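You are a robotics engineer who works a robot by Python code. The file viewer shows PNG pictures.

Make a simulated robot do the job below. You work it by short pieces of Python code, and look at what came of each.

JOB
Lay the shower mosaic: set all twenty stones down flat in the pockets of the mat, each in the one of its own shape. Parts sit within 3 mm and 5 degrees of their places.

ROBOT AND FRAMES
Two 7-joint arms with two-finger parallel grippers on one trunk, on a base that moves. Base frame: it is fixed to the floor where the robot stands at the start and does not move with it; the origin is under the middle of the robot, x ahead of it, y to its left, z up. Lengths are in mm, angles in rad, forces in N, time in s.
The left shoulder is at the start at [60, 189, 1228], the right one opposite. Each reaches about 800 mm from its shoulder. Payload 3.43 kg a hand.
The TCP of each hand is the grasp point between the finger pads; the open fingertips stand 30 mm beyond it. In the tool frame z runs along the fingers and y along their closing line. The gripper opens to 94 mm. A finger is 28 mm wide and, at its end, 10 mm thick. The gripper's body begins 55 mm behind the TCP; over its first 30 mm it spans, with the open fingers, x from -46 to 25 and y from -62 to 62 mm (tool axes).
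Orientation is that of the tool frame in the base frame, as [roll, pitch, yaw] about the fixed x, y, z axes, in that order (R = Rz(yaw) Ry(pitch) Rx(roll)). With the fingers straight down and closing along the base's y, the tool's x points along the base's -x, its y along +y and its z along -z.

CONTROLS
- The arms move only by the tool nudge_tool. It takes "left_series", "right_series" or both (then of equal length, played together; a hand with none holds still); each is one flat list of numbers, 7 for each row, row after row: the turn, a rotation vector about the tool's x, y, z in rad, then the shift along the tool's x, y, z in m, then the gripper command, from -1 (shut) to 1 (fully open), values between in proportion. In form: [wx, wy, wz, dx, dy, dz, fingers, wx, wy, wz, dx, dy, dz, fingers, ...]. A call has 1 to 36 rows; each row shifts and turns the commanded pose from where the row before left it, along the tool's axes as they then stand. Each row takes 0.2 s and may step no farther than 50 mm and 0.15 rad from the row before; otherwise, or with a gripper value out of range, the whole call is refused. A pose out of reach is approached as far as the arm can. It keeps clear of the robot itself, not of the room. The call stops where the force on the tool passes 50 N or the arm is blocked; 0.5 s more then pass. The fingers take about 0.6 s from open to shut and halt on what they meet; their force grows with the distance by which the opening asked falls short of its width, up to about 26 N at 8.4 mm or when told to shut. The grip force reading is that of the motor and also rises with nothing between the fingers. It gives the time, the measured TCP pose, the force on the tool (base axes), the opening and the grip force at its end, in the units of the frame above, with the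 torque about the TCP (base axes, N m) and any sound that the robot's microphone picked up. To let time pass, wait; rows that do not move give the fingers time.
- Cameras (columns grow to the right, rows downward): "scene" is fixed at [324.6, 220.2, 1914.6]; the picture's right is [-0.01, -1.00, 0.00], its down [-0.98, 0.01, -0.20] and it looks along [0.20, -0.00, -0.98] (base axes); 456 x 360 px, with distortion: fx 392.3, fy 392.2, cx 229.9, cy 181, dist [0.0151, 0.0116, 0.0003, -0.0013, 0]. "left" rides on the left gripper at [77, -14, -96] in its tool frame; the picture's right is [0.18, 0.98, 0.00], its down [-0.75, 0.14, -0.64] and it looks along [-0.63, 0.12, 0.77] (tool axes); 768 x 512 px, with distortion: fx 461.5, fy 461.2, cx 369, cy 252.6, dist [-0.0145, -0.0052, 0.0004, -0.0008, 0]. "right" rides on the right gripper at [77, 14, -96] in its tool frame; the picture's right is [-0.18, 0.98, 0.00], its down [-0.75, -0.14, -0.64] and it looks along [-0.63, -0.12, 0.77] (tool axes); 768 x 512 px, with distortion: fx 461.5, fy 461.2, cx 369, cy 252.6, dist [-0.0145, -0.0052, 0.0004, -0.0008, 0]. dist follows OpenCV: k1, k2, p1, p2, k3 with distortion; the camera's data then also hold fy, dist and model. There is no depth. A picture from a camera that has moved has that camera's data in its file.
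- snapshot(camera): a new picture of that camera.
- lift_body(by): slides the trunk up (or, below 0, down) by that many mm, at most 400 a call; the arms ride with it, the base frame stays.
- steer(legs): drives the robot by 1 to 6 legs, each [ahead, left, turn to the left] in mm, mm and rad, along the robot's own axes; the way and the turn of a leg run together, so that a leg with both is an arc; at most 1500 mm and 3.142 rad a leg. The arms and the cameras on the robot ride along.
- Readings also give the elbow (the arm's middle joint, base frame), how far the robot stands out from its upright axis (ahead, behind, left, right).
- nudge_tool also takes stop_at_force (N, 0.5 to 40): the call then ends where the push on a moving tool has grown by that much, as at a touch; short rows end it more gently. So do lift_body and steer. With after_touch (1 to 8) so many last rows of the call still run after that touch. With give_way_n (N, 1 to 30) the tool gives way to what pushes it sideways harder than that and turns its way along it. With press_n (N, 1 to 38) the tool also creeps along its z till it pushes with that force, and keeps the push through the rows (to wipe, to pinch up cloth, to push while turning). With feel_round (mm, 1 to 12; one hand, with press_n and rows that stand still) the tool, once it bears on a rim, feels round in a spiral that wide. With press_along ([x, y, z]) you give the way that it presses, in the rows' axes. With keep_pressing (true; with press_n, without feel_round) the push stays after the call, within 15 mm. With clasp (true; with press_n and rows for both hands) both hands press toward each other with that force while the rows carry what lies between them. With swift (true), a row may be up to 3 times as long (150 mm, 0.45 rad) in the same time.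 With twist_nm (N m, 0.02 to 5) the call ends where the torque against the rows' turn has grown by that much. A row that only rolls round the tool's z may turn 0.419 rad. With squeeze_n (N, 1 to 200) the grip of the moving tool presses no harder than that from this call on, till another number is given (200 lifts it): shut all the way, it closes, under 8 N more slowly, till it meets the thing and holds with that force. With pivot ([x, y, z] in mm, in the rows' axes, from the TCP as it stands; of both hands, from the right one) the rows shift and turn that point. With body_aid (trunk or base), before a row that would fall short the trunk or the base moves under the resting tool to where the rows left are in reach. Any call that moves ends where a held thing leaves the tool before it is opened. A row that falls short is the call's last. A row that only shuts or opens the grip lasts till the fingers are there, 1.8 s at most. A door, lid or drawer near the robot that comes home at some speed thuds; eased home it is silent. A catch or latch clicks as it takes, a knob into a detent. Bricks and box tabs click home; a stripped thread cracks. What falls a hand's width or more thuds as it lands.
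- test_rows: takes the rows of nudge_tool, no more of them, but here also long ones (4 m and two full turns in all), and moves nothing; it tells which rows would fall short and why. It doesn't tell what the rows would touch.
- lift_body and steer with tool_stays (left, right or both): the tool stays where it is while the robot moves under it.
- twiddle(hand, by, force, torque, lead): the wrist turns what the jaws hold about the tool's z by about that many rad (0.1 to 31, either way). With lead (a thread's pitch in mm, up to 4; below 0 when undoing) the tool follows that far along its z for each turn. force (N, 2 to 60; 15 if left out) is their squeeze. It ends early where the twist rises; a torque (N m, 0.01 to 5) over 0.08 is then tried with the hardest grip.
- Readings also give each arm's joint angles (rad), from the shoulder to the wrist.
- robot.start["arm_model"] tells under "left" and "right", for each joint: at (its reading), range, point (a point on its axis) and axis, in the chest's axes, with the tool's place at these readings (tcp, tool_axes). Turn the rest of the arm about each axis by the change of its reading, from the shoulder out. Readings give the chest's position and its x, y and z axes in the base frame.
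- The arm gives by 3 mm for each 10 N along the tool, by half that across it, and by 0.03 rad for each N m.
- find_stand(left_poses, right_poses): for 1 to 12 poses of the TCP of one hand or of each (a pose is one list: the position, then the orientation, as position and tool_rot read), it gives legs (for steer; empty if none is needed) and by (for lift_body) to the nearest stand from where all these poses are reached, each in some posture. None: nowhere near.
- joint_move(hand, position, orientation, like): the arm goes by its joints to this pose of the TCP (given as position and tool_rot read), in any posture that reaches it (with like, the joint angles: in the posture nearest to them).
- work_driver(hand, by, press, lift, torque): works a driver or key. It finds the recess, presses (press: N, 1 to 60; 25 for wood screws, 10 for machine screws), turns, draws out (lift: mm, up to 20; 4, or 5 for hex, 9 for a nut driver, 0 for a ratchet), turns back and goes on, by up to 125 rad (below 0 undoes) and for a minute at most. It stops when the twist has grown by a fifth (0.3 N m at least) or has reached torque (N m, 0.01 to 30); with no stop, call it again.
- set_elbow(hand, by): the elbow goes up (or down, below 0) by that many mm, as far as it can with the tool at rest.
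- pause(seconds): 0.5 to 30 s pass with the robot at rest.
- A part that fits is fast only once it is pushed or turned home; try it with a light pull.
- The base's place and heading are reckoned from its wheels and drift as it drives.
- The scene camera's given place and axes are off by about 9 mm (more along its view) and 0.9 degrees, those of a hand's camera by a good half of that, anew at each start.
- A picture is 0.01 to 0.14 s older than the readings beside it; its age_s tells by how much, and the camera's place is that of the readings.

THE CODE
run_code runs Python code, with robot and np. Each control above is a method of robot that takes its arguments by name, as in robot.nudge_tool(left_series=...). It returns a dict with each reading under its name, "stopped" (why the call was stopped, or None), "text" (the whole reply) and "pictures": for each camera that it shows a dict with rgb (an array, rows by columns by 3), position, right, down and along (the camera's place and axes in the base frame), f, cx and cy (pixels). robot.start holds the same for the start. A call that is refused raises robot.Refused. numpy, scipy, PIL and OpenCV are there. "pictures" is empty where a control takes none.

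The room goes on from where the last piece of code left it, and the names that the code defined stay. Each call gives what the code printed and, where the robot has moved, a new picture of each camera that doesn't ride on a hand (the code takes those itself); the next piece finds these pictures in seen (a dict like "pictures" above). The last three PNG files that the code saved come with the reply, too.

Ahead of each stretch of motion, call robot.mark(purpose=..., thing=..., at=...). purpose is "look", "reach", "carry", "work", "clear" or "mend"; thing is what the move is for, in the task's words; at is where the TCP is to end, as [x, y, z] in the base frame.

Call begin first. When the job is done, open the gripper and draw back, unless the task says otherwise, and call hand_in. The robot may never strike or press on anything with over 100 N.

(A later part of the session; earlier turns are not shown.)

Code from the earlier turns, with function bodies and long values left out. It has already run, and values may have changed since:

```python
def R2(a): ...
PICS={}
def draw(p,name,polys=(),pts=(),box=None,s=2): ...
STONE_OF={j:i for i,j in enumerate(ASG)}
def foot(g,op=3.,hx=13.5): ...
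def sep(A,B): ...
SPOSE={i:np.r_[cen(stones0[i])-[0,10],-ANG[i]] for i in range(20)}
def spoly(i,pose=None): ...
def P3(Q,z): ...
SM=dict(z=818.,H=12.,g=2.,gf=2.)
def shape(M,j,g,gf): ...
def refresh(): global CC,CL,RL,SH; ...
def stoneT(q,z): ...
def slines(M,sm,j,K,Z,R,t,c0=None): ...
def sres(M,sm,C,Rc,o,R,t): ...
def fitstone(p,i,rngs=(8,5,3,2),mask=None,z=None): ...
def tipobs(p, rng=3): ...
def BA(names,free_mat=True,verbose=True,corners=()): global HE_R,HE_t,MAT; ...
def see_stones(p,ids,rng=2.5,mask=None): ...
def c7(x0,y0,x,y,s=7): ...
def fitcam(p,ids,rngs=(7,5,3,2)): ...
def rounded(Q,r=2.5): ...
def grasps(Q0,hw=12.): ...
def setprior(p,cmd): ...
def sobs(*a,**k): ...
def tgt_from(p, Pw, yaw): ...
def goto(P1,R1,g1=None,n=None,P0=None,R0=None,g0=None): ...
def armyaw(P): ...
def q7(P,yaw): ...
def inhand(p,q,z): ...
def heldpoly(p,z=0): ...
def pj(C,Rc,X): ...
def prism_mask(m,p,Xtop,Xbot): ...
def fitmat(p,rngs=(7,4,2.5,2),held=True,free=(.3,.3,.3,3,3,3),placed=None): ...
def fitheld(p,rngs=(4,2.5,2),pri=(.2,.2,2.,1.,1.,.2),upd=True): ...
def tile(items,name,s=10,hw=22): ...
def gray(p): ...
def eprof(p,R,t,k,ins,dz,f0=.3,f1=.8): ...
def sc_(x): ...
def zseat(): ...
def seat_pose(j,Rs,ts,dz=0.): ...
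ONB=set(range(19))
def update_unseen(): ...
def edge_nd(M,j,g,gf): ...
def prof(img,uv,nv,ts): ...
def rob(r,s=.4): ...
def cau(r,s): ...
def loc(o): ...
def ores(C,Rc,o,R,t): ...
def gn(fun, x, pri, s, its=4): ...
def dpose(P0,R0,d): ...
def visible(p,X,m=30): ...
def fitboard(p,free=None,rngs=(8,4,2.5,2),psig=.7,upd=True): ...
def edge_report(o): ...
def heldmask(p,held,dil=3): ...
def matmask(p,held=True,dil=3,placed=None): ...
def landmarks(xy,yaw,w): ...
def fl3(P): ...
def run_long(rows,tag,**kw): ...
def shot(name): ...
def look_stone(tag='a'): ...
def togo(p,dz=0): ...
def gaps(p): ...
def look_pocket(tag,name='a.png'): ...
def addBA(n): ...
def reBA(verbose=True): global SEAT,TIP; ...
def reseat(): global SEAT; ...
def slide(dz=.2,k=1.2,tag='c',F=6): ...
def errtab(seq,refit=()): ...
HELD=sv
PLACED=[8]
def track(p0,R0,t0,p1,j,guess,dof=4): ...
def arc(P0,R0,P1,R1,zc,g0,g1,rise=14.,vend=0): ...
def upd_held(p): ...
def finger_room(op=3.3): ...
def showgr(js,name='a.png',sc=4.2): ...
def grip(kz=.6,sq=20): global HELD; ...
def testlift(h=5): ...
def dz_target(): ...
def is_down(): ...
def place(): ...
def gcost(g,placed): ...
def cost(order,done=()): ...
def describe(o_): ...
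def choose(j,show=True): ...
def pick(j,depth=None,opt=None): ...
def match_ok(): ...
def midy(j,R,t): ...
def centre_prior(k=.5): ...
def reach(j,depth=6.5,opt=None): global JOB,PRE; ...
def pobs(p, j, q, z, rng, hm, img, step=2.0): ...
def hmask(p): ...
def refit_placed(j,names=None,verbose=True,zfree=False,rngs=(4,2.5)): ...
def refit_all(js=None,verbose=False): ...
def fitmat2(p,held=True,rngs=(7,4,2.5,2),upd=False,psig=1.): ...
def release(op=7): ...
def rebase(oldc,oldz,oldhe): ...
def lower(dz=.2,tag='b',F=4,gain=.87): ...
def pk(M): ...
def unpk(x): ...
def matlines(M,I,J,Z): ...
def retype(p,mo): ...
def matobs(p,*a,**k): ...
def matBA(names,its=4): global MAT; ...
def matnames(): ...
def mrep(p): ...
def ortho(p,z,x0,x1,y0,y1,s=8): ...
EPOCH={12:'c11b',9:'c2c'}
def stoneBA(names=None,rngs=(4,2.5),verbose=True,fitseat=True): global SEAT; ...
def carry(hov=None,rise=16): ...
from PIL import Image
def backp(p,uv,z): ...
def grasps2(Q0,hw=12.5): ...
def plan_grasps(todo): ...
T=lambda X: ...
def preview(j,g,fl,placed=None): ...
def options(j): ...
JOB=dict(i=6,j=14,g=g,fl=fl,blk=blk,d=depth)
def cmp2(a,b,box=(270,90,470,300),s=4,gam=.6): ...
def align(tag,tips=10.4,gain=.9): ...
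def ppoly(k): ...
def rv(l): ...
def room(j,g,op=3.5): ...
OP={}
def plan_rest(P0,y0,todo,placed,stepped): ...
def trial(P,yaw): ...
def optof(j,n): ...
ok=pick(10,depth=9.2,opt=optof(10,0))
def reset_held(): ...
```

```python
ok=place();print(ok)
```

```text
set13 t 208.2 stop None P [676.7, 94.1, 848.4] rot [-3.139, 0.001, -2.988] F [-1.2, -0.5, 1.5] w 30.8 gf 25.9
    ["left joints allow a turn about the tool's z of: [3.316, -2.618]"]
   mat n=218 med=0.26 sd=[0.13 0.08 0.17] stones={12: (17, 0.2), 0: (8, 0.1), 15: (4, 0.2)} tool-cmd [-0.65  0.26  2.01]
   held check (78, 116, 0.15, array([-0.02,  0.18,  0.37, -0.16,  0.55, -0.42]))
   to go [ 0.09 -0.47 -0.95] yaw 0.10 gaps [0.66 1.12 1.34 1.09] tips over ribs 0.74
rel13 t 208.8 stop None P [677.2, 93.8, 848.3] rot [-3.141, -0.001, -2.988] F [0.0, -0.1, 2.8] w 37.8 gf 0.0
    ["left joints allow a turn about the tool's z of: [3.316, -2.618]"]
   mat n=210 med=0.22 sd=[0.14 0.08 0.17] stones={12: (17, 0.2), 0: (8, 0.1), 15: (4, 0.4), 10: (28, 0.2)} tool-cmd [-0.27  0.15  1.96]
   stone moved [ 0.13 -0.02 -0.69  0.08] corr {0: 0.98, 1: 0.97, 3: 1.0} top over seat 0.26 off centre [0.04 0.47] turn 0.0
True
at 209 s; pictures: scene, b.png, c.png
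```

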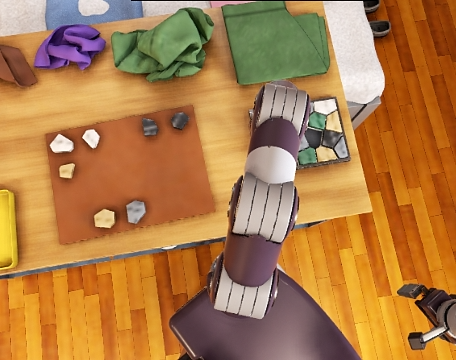

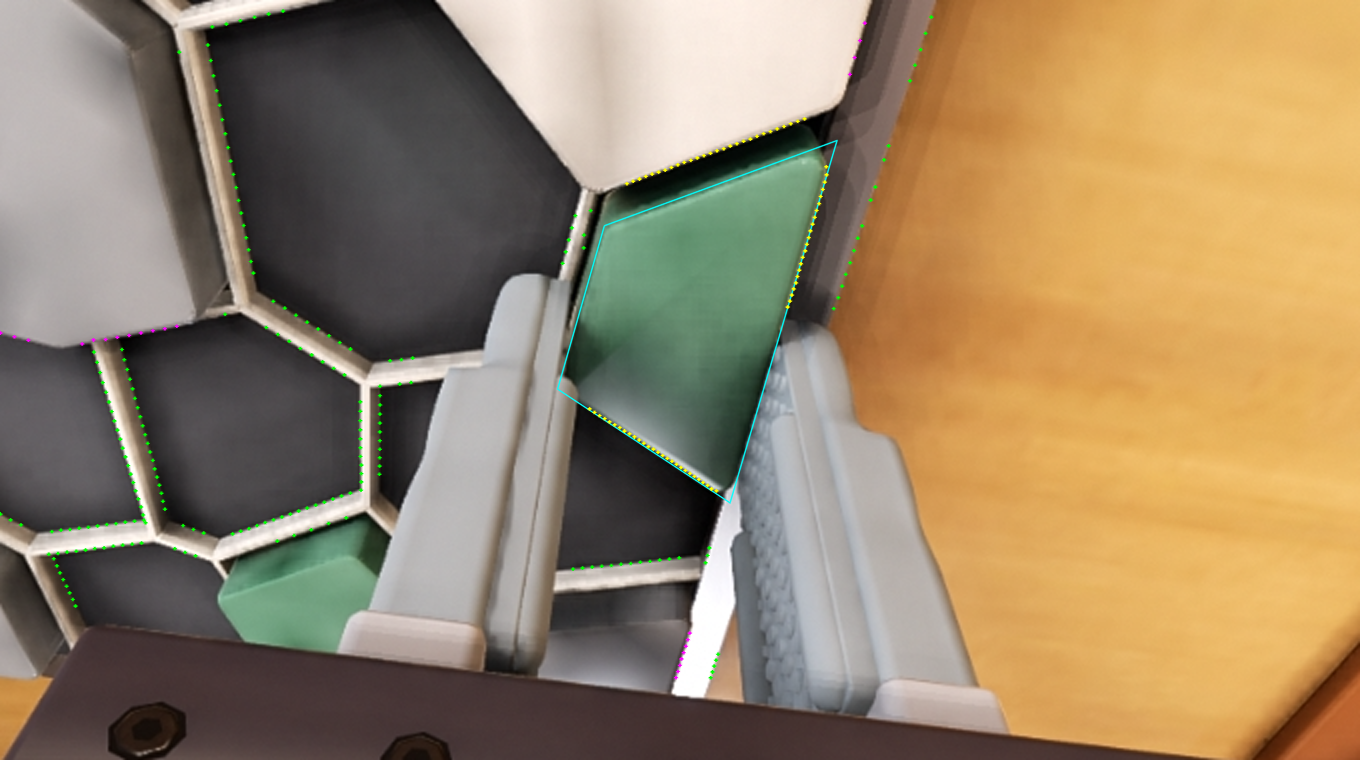

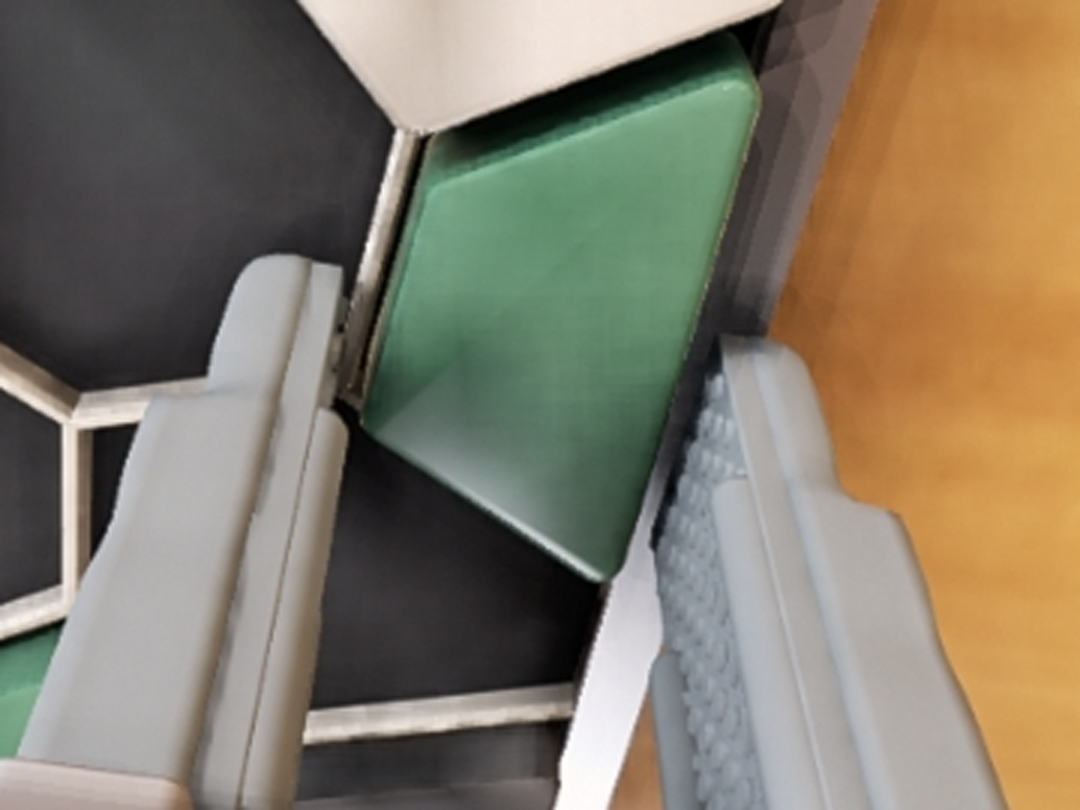

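```python
ok=pick(11,depth=7.5,opt=optof(11,0));print(ok)
```

```text
clearance on board 36.3
reach16 t 213.9 stop None P [445.2, 543.5, 843.9] rot [-3.141, 0.003, 2.196] F [-0.1, 0.3, -0.4] w 65.9 gf 0.1
    ["left joints allow a turn about the tool's z of: [0.873, -5.061]"]
  tool-cmd [-0.99  1.64 -0.44] sd [0.25 0.28 0.27] stone moved [ 0.   -0.22 -0.03] edges {'0': (0.3, 16), '1': (0.1, 15), '2': (-0.1, 18), '3f': (0.4, 17), '4f': (-0.1, 22), '5': (-0.0, 10)}
  grasp err (tool) [-1.68  0.   -0.14] yaw -0.2 {16: (98, 0.2), 17: (23, 0.1)}
grip16 t 215.0 stop None P [447.3, 540.2, 845.3] rot [3.141, -0.002, 2.199] F [-0.5, 0.7, 0.5] w 52.2 gf 26.0
    ["left joints allow a turn about the tool's z of: [0.873, -5.061]"]
  tool-cmd [-0.79  0.21 -0.57] sd [0.68 0.45 0.32] stone moved [ 0.22 -1.45  0.02] edges {'0': (0.1, 16), '1': (-0.1, 15), '3f': (0.3, 17), '4f': (-0.2, 22), '5': (0.1, 3)}
  depth 7.68 w expected 52.6 in hand [-2.07  2.06 24.59] free fit (108, 146, 0.03, array([ 0.13,  0.12, -0.28,  1.37,  0.5 ,  0.28]))
True
at 215 s; pictures: scene, a.png, b.png
```

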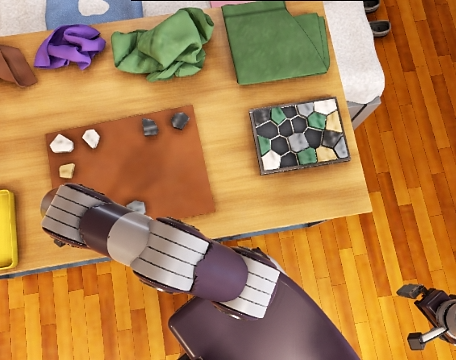

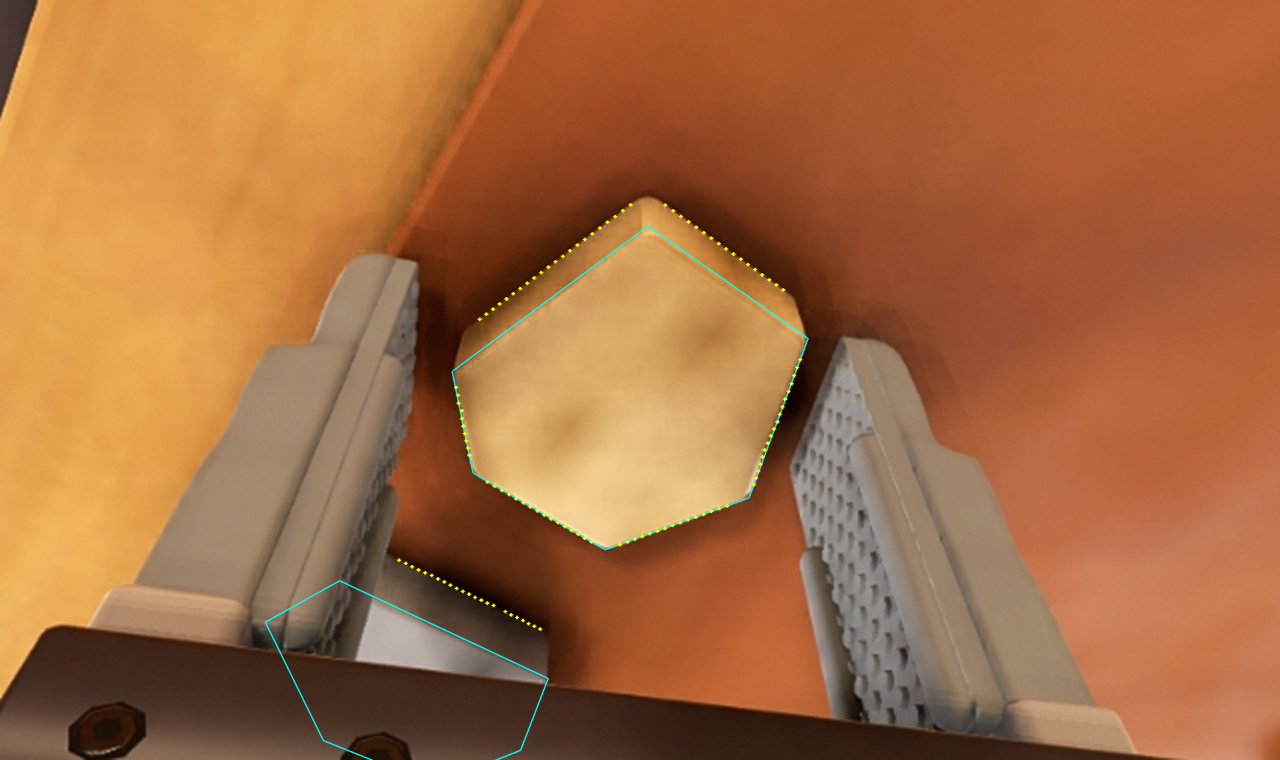

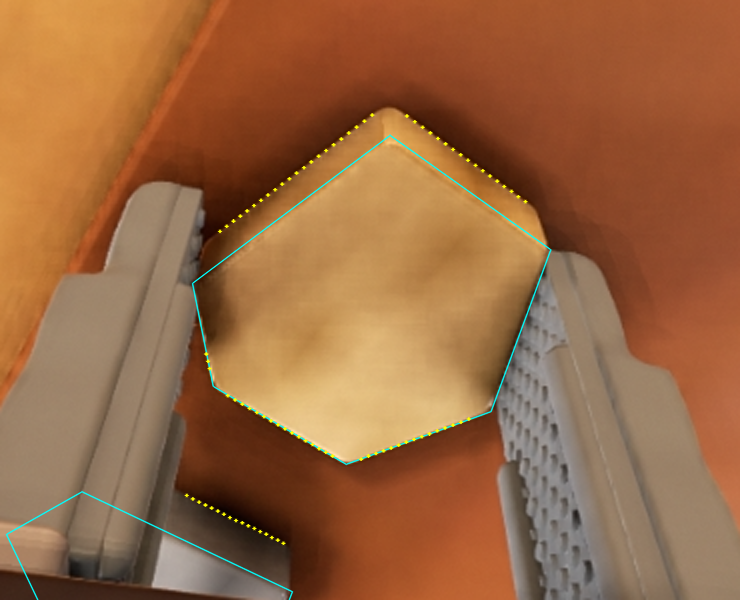

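```python
OFF=np.array([.3,-.2,1.0])
p=carry()
```

```text
carry16 t 220.3 stop None P [664.5, 45.9, 862.5] rot [3.139, 0.0, -2.169] F [-0.7, 0.3, -0.8] w 52.2 gf 25.8
    ["left joints allow a turn about the tool's z of: [4.189, -1.571]"]
   mat n=318 med=0.23 sd=[0.08 0.08 0.15] stones={12: (14, 0.3), 15: (11, 0.1), 1: (6, 1.3), 10: (13, 1.3)} tool-cmd [0.3  0.28 1.38]
   held check (108, 146, 0.06, array([ 0.05,  0.05, -0.19,  0.42, -0.06, -0.1 ]))
   to go [ -0.03  -0.53 -11.56] yaw -0.39 gaps [0.53 0.22 0.49 1.09 1.28 1.01] tips over ribs 12.85
   held (108, 146, 0.07, array([ 0.04,  0.03, -0.18,  0.18, -0.04, -0.14])) to go [  0.02  -0.52 -11.74] yaw -0.47
   mid (np.float64(0.01), 0.1) finger room {(-1, 12): -9.9, (1, 15): -9.4} to go [  0.04  -0.53 -11.74]
at 220 s; pictures: scene, a.png
```

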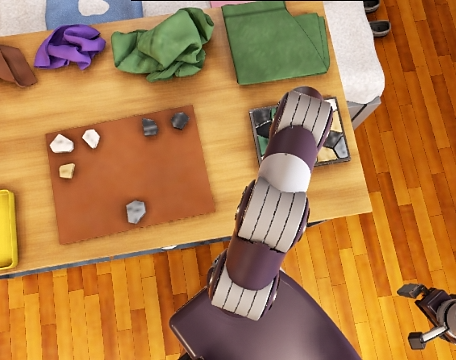

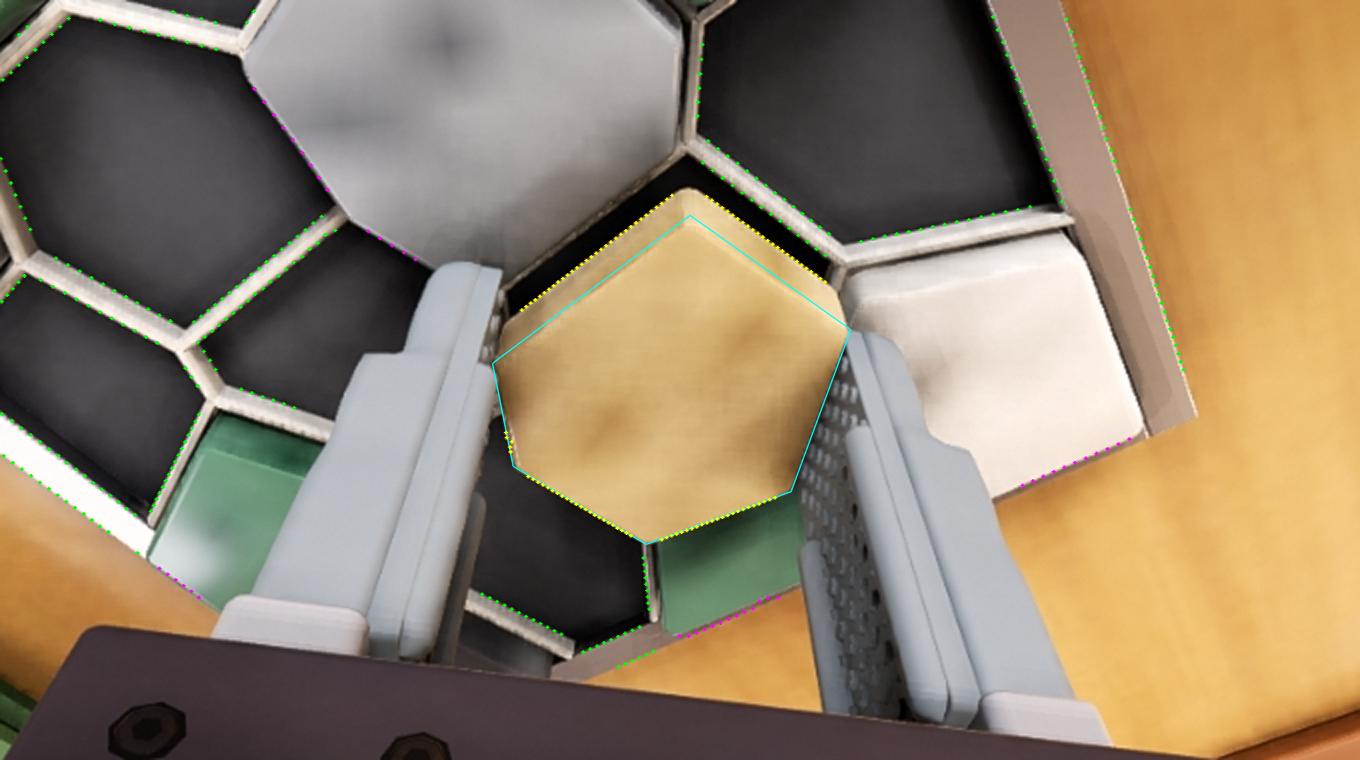

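```python
p=align('b',tips=10.3,gain=.9)
```

```text
align16 t 220.9 stop None P [665.3, 45.3, 858.7] rot [3.138, -0.001, -2.176] F [0.6, 0.3, -0.4] w 52.2 gf 26.1
    ["left joints allow a turn about the tool's z of: [4.189, -1.571]"]
   mat n=320 med=0.20 sd=[0.08 0.08 0.14] stones={12: (14, 0.3), 15: (11, 0.1), 1: (5, 1.7), 10: (13, 0.9)} tool-cmd [1.4  0.52 1.14]
   held check (108, 146, 0.05, array([ 0.05, -0.04, -0.1 ,  0.25,  0.16,  0.06]))
   to go [-1.03 -0.28 -8.95] yaw -0.01 gaps [-0.16  0.64  1.57  1.92  0.91  0.02] tips over ribs 10.06
at 221 s; pictures: scene, b.png
```

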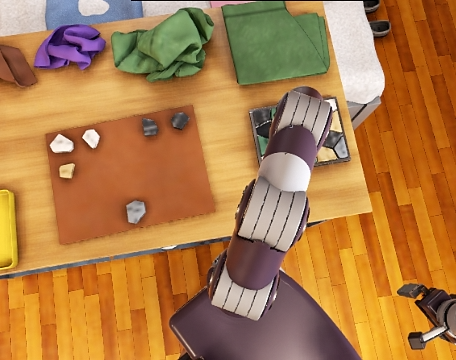

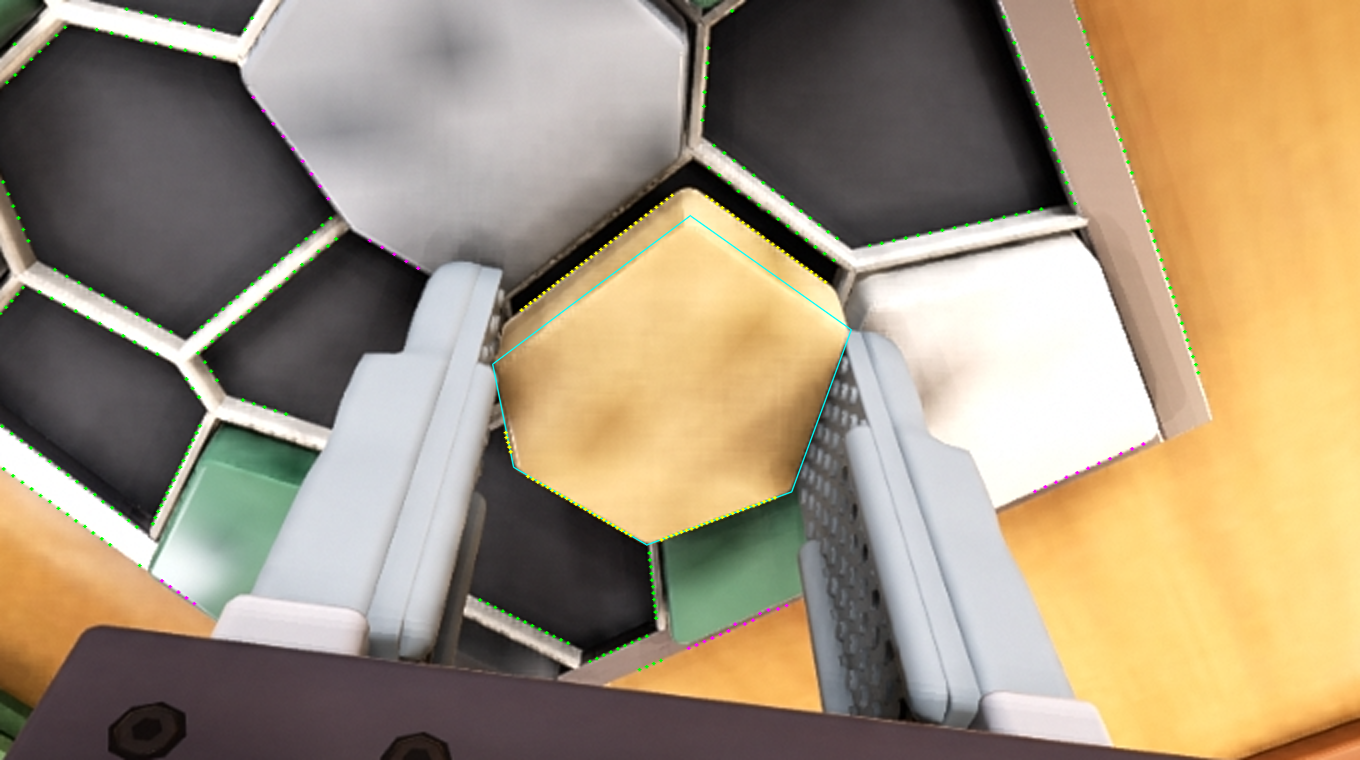

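```python
p=align('c',tips=10.3,gain=.85)
```

```text
align16 t 221.6 stop None P [665.0, 45.3, 858.7] rot [3.138, -0.001, -2.176] F [0.1, -0.5, -1.6] w 52.2 gf 26.0
    ["left joints allow a turn about the tool's z of: [4.189, -1.571]"]
   mat n=324 med=0.21 sd=[0.08 0.08 0.14] stones={12: (14, 0.3), 15: (11, 0.1), 1: (5, 1.6), 10: (13, 0.9)} tool-cmd [2.02 0.75 1.22]
   held check (108, 146, 0.05, array([ 0.04, -0.03, -0.1 ,  0.27,  0.16,  0.09]))
   to go [-0.78 -0.26 -9.03] yaw -0.00 gaps [0.07 0.65 1.37 1.7  0.96 0.26] tips over ribs 10.14
at 222 s; pictures: scene, b.png
```

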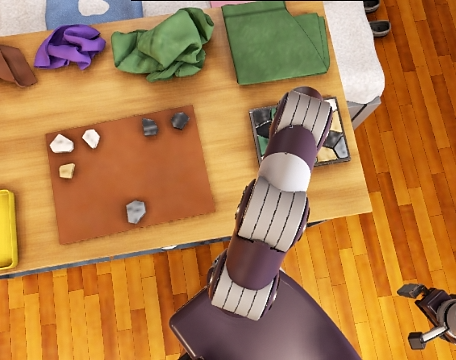

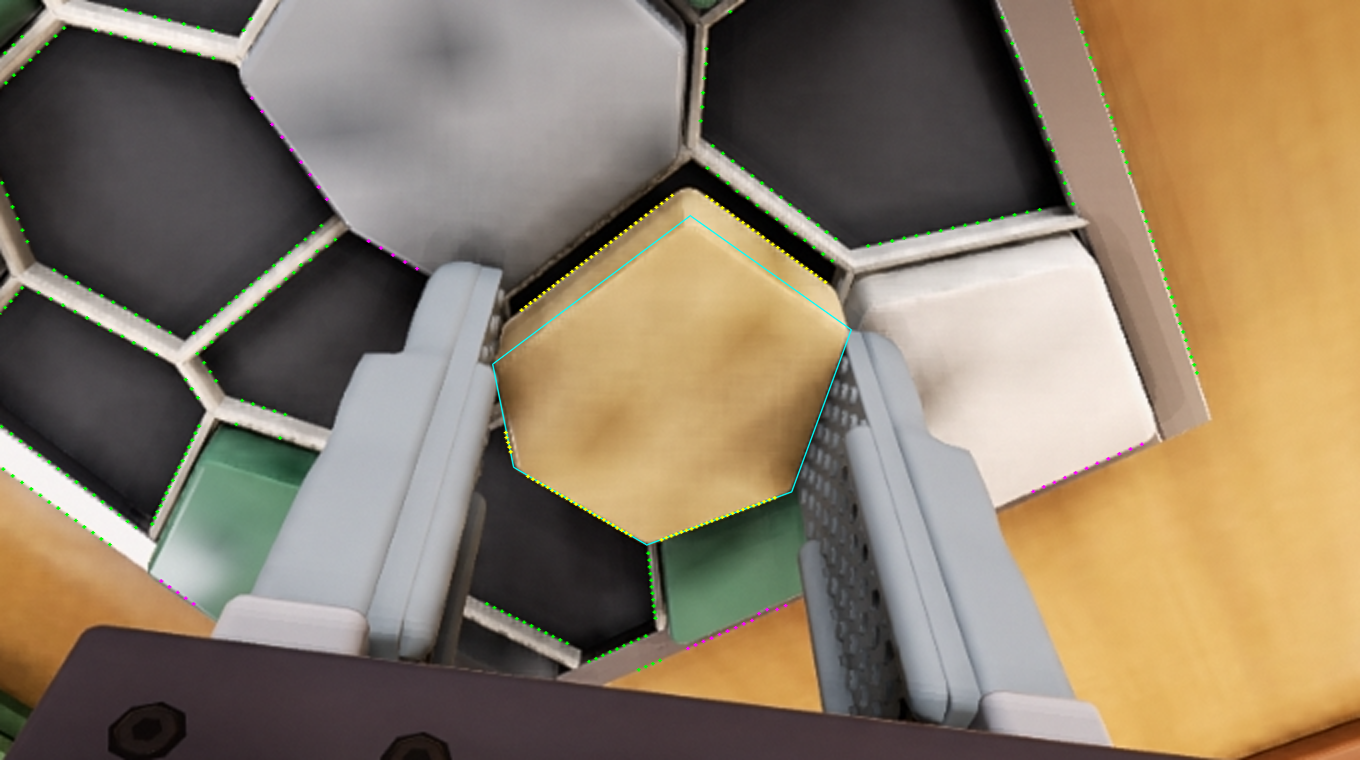

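```python
p=align('d',tips=10.3,gain=.9)
```

```text
align16 t 222.3 stop None P [663.4, 44.3, 859.2] rot [3.138, -0.001, -2.176] F [-0.3, -0.3, -0.6] w 52.2 gf 25.9
    ["left joints allow a turn about the tool's z of: [4.189, -1.571]"]
   mat n=319 med=0.18 sd=[0.08 0.08 0.14] stones={12: (14, 0.3), 15: (11, 0.0), 1: (5, 1.6), 10: (13, 0.9)} tool-cmd [1.48 0.21 1.  ]
   held check (108, 146, 0.05, array([ 0.06, -0.04, -0.11,  0.26,  0.14,  0.07]))
   to go [ 0.46  0.48 -8.82] yaw -0.02 gaps [1.51 1.33 0.77 0.25 0.55 1.16] tips over ribs 9.92
at 222 s; pictures: scene, b.png
```

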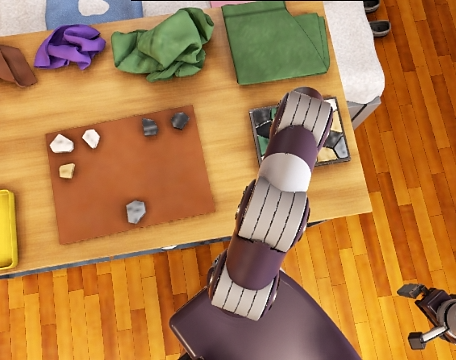

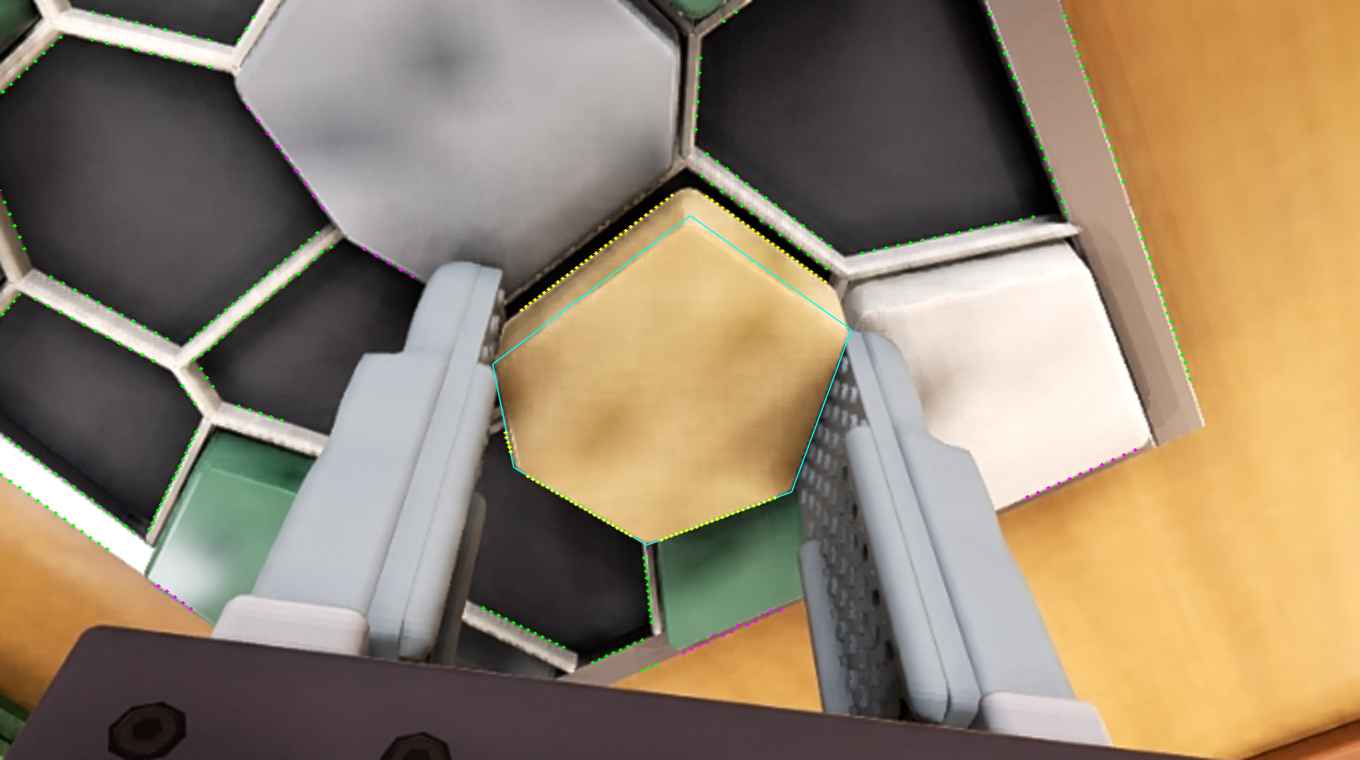

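```python
ok=release();print(ok)
def check_seat(name,ks,box=(180,40,580,330)): draw(PICS[name],'a.png',[(ppoly(k),(255,0,255)) for k in ks],box=box,s=3)
check_seat('r16',[11,12,15,10])
```

```text
rel16 t 223.1 stop None P [665.5, 43.3, 858.4] rot [3.14, 0.002, -2.178] F [0.7, 0.0, 0.0] w 59.1 gf 0.0
    ["left joints allow a turn about the tool's z of: [4.189, -1.571]"]
   mat n=326 med=0.21 sd=[0.08 0.08 0.14] stones={12: (12, 0.5), 15: (9, 0.1), 10: (15, 1.1), 11: (22, 0.1)} tool-cmd [ 1.92 -0.15  1.75]
   stone moved [ 0.52  0.65 -8.69  0.34] corr {0: 1.0, 1: 0.99, 3: 0.93, 4: 0.81} top over seat 0.13 off centre [0.06 0.17] turn 0.7
True
at 223 s; pictures: scene, c.png, a.png
```

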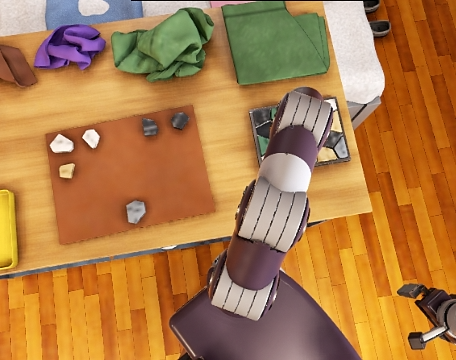

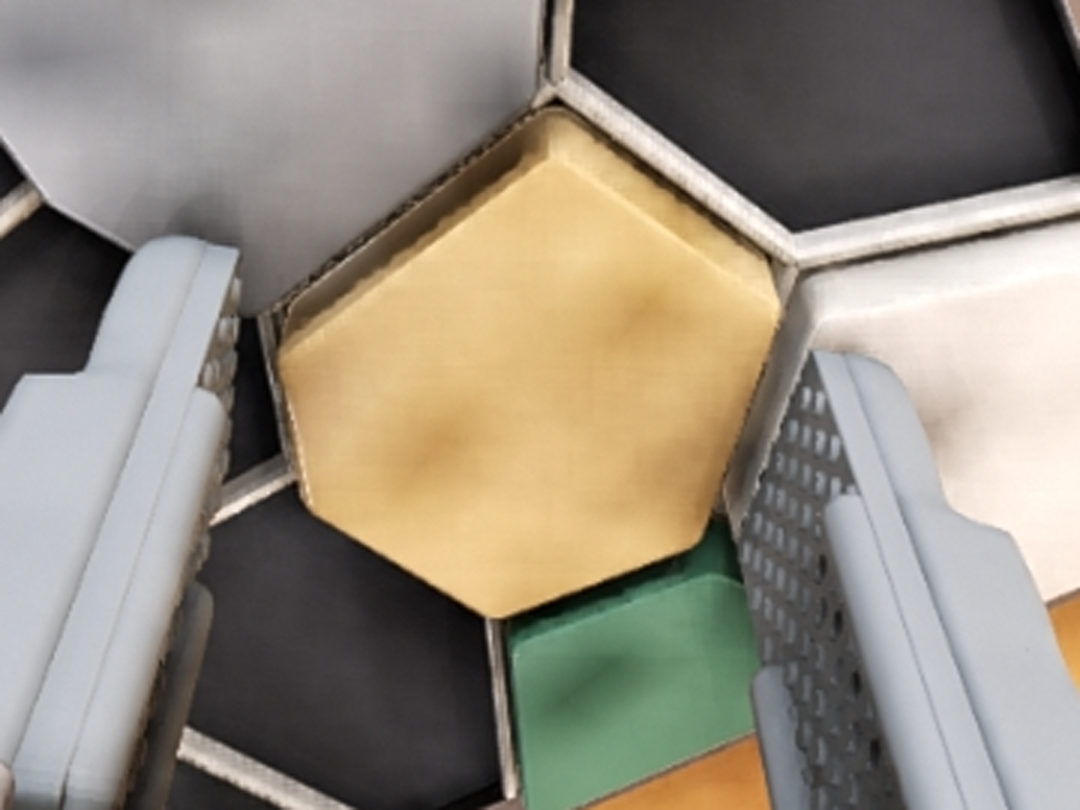

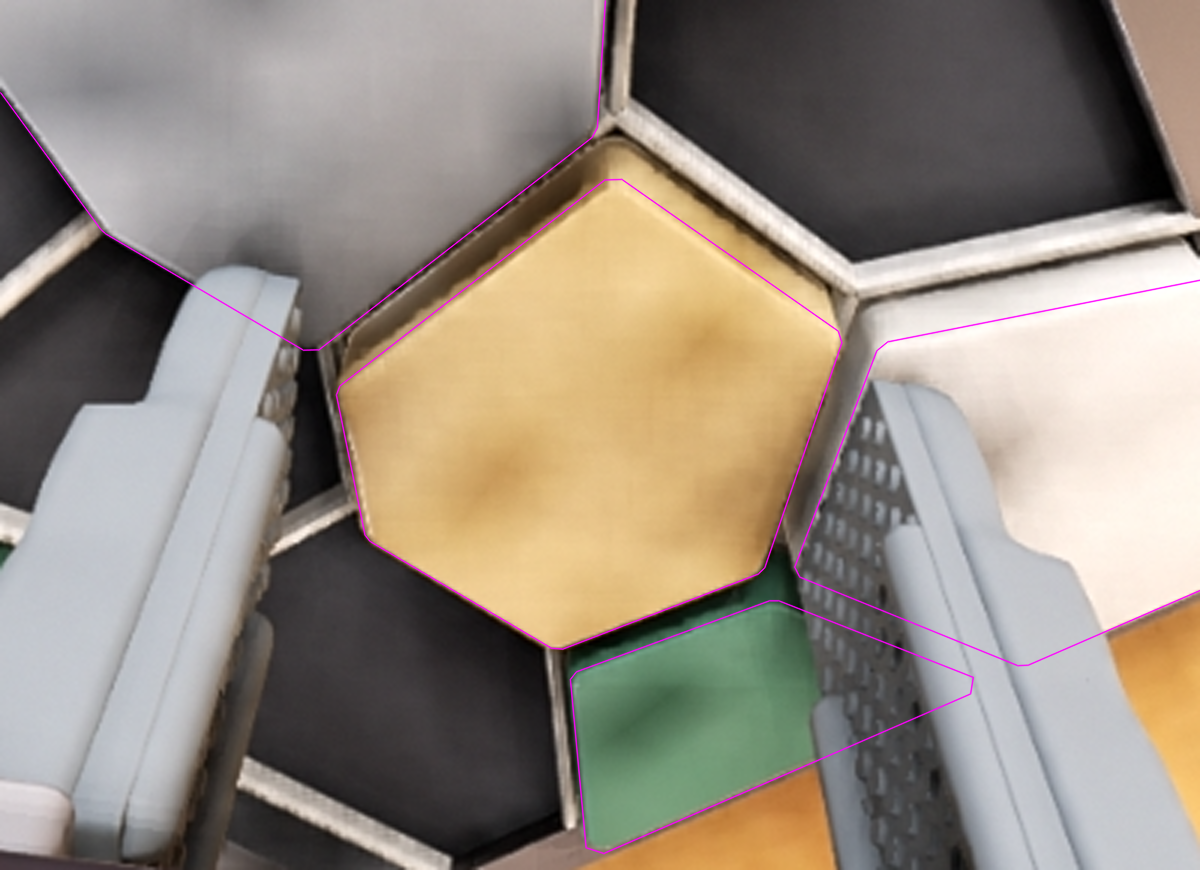

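```python
OFFB=np.array([-.8,1.,-.3])
ok=pick(5,depth=7.5,opt=optof(5,0));print(ok)
```

```text
clearance on board 99
reach17 t 227.8 stop None P [471.8, 462.5, 844.8] rot [3.14, -0.001, -0.669] F [-0.2, 0.0, 0.6] w 67.3 gf 0.1
    ["left joints allow a turn about the tool's z of: [4.363, -1.571]"]
  tool-cmd [-0.16  0.48  0.88] sd [0.27 0.22 0.3 ] stone moved [-0.06 -0.02  0.09] edges {'0': (-0.7, 28), '1': (0.5, 10), '2': (-0.2, 23), '3f': (0.0, 16), '4f': (-0.3, 13), '5f': (0.1, 14)}
  grasp err (tool) [-0.87  0.05  1.18] yaw -0.1 {17: (104, 0.3)}
grip17 t 228.8 stop None P [471.5, 462.8, 844.4] rot [3.138, -0.001, -0.669] F [0.7, -2.0, 2.6] w 52.3 gf 26.3
    ["left joints allow a turn about the tool's z of: [4.363, -1.571]"]
  tool-cmd [-0.63  0.12  1.2 ] sd [0.68 0.68 0.37] stone moved [-1.09 -0.24  0.79] edges {'0': (-0.1, 27), '1': (-0.0, 10), '3f': (-0.4, 16), '4f': (-0.5, 12), '5f': (0.7, 12)}
  depth 6.70 w expected 53.1 in hand [ 1.41  3.82 25.56] free fit (114, 155, 0.23, array([-0.14, -0.24, -0.16, -2.12,  1.76, -0.24]))
True
at 229 s; pictures: scene, a.png, b.png
```

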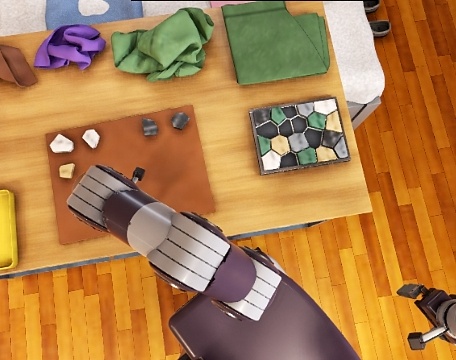

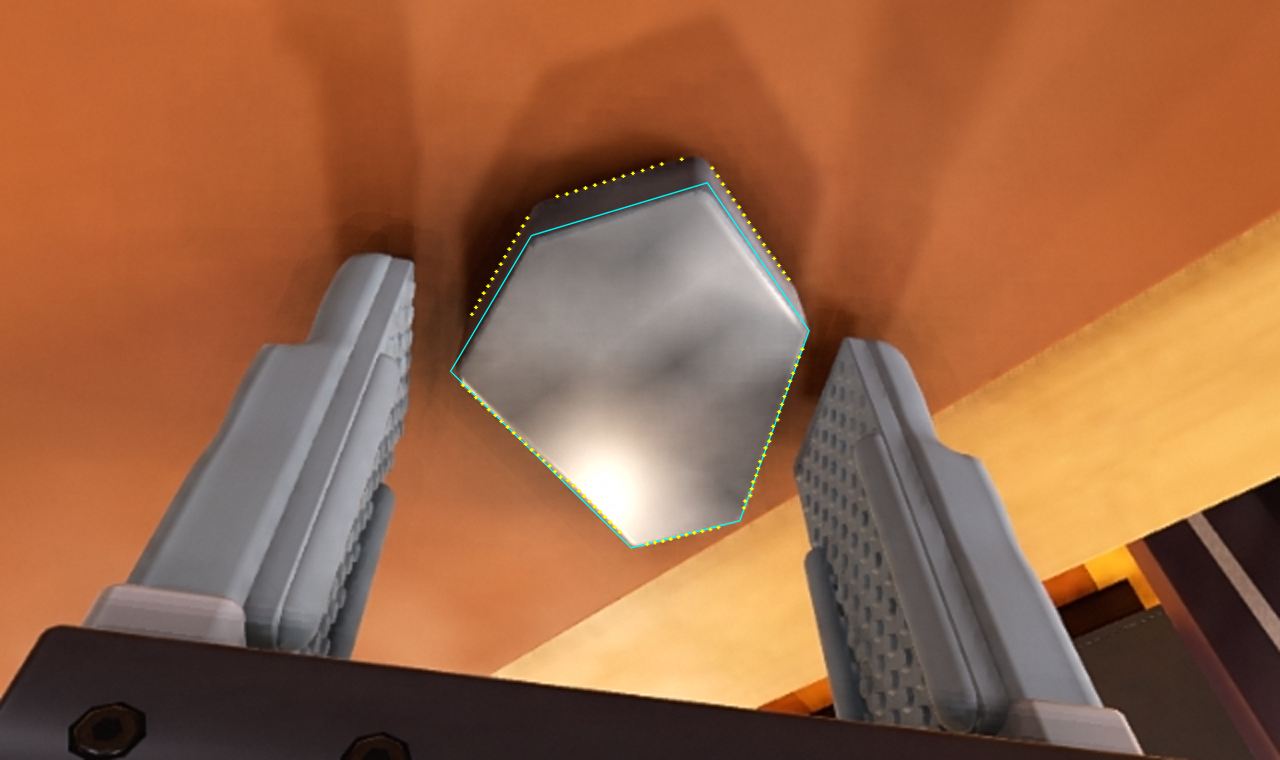

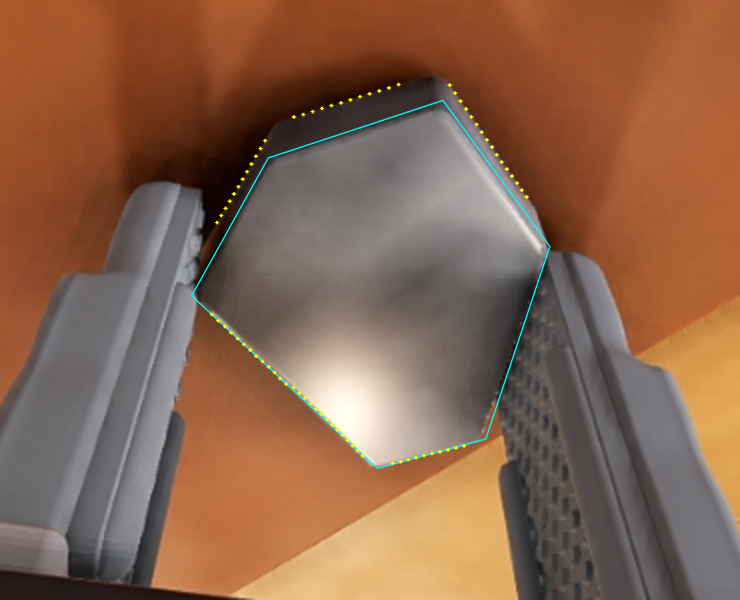

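```python
OFF=np.array([.5,-.1,1.3])
p=carry();Image.fromarray(cmp2('s17g','c17a',box=(270,60,480,290),gam=.8)).save('b.png')
```

```text
carry17 t 233.3 stop None P [714.5, 83.4, 860.3] rot [3.141, 0.001, -1.938] F [1.0, 0.1, 0.1] w 52.3 gf 26.0
    ["left joints allow a turn about the tool's z of: [4.363, -1.571]"]
   mat n=188 med=0.56 sd=[0.1  0.08 0.21] stones={0: (15, 0.1), 15: (12, 0.4), 1: (10, 0.7), 10: (12, 0.5), 11: (24, 0.2)} tool-cmd [0.87 0.7  1.28]
   held check (117, 155, 0.09, array([-0.05, -0.26, -0.09,  0.05,  0.37,  2.24]))
   to go [ -0.43  -0.82 -10.17] yaw -0.39 gaps [-0.04  0.39  0.88  1.63  1.5   0.99] tips over ribs 12.44
   held (116, 155, 0.12, array([-0.05, -0.26, -0.05,  0.01,  0.16,  1.94])) to go [ -0.69  -0.69 -10.22] yaw 0.73
   mid (np.float64(0.0), 0.1) finger room {(-1, 0): -8.7, (-1, 1): -13.3, (1, 10): -8.8} to go [ -0.66  -0.71 -10.22]
at 233 s; pictures: scene, a.png, b.png
```

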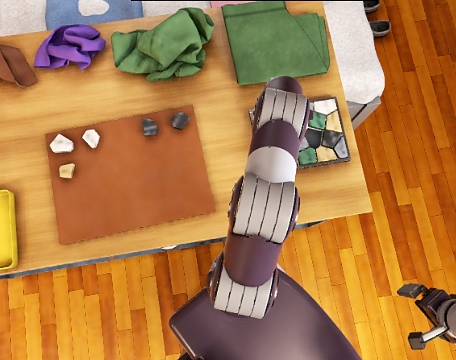

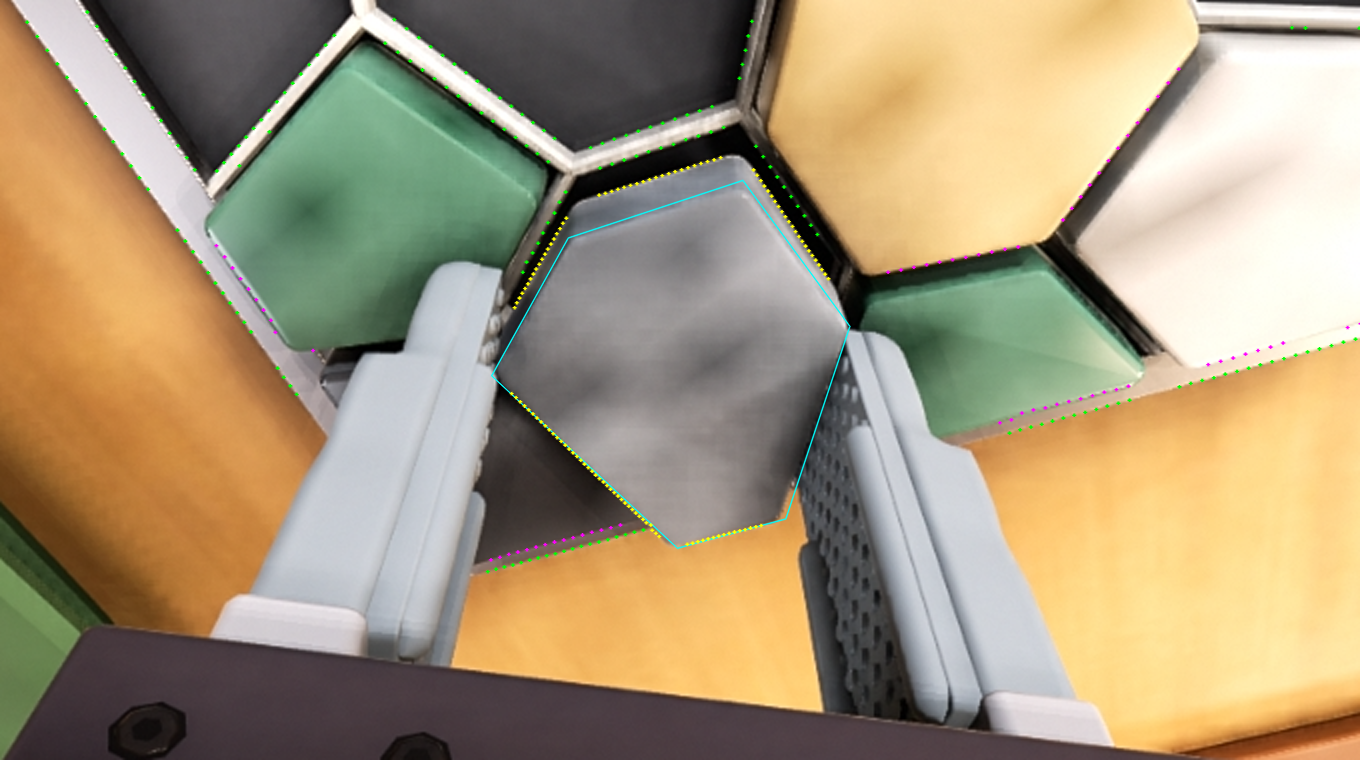

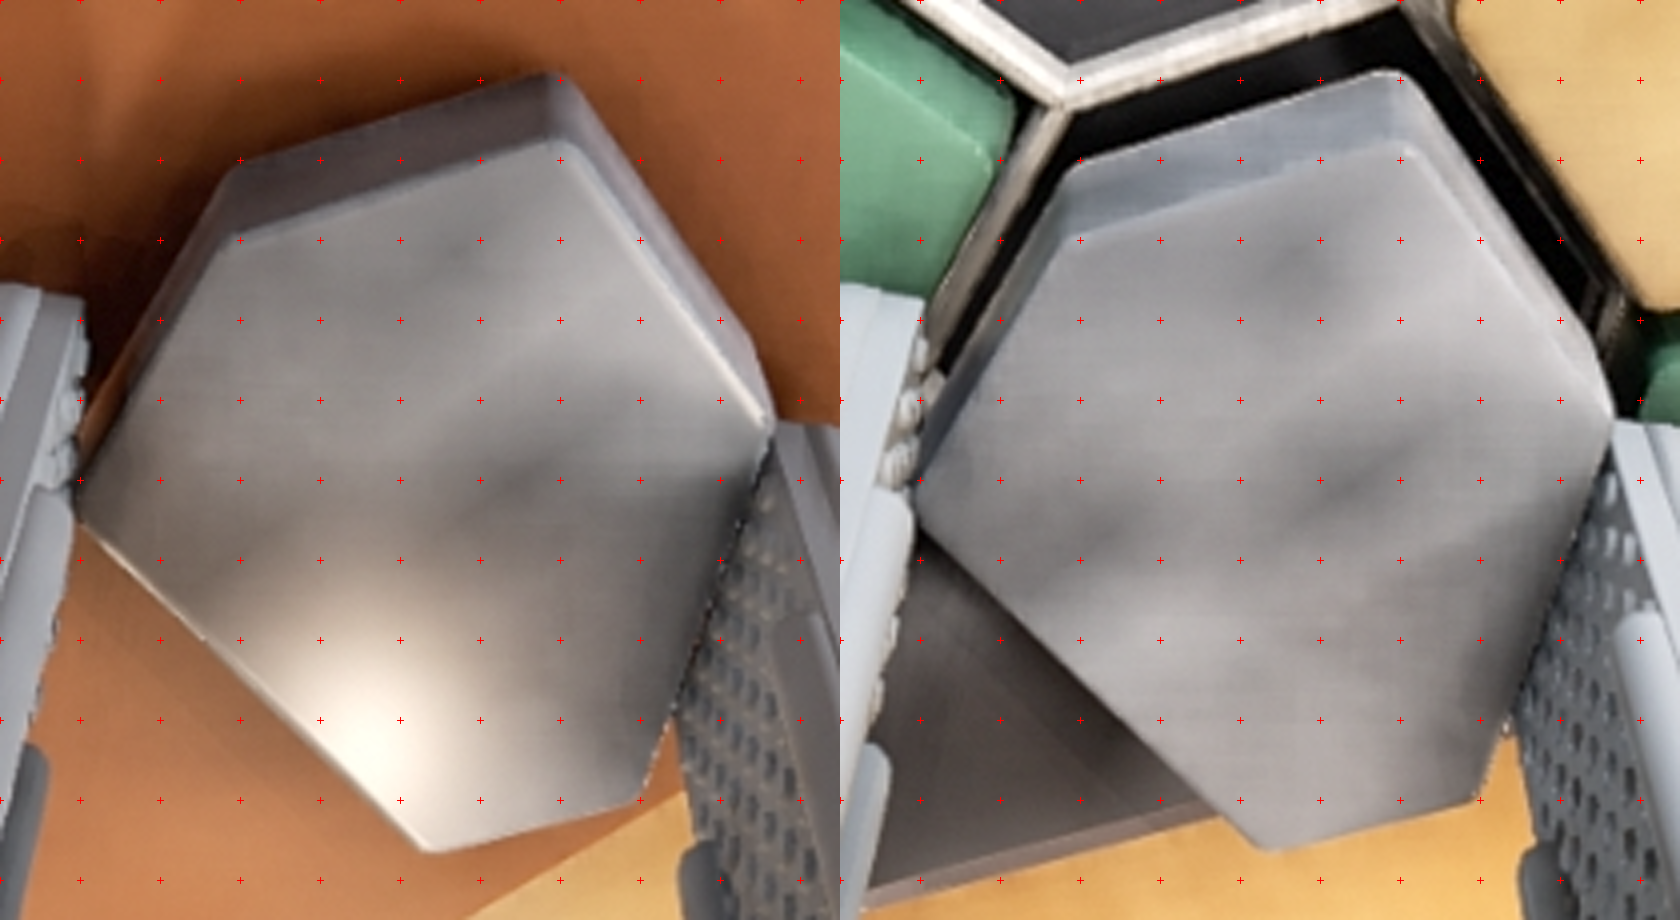

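```python
def flat_angle():
    n=HELD['R'][:2,:2]@JOB['g']['n'];return np.degrees(np.arctan(n[0]/n[1]))
print('flat side vs pad',flat_angle())
print(EPOCH)
mo=p['mo']
for key in sorted(set(zip(mo['I'],mo['J'],mo['Z']))):
    m=(mo['I']==key[0])&(mo['J']==key[1])&(mo['Z']==key[2]);print(key,m.sum(),np.round(np.median(mo['r'][m]),2),np.round(mo['wt'][m].mean(),2),mo['uv'][m].mean(0).round())
```

```text
flat side vs pad 0.3368571279983766
{12: 'c11b', 9: 'r2'}
(np.int64(0), np.int64(-3), np.int64(2)) 19 -0.14 0.3 [322. 275.]
(np.int64(0), np.int64(-1), np.int64(2)) 4 0.63 0.3 [183. 190.]
(np.int64(1), np.int64(-1), np.int64(2)) 11 0.68 0.3 [147. 141.]
(np.int64(1), np.int64(2), np.int64(0)) 2 1.58 1.0 [167.  74.]
(np.int64(1), np.int64(6), np.int64(0)) 15 0.46 1.0 [274.  51.]
(np.int64(2), np.int64(-1), np.int64(2)) 14 0.75 0.3 [84. 54.]
(np.int64(2), np.int64(-1), np.int64(3)) 13 0.78 0.25 [111.  46.]
(np.int64(2), np.int64(1), np.int64(0)) 16 0.17 1.0 [176.  52.]
(np.int64(5), np.int64(1), np.int64(0)) 9 0.71 1.0 [311. 116.]
(np.int64(5), np.int64(6), np.int64(0)) 11 -0.07 1.0 [370.  73.]
(np.int64(5), np.int64(11), np.int64(0)) 10 -0.72 1.0 [433.  95.]
(np.int64(6), np.int64(1), np.int64(1)) 15 0.01 0.4 [278.  40.]
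(np.int64(6), np.int64(5), np.int64(1)) 11 0.45 0.4 [365.  63.]
(np.int64(6), np.int64(11), np.int64(1)) 5 -0.16 0.3 [412.  25.]
(np.int64(10), np.int64(-3), np.int64(2)) 12 0.82 0.3 [574. 208.]
(np.int64(15), np.int64(-3), np.int64(2)) 17 0.72 0.3 [676. 180.]
(np.int64(15), np.int64(16), np.int64(0)) 4 0.43 1.0 [711.  14.]
at 233 s; pictures: none, as the robot has not moved
```

```python
p=align('b',tips=10.4,gain=.9)
```

```text
align17 t 234.0 stop None P [714.1, 81.4, 858.8] rot [3.141, 0.003, -1.929] F [0.2, 0.5, -0.9] w 52.3 gf 25.8
    ["left joints allow a turn about the tool's z of: [4.363, -1.571]"]
   mat n=208 med=0.40 sd=[0.1  0.08 0.2 ] stones={0: (15, 0.1), 15: (14, 0.2), 1: (11, 0.7), 10: (12, 0.7), 11: (24, 0.2)} tool-cmd [0.7  0.61 1.48]
   held check (117, 155, 0.1, array([ 0.  , -0.03, -0.04, -0.  ,  0.32,  0.24]))
   to go [ 0.1  -0.03 -8.37] yaw 0.25 gaps [0.82 1.09 0.73 0.75 0.92 0.93] tips over ribs 10.59
at 234 s; pictures: scene, b.png
```

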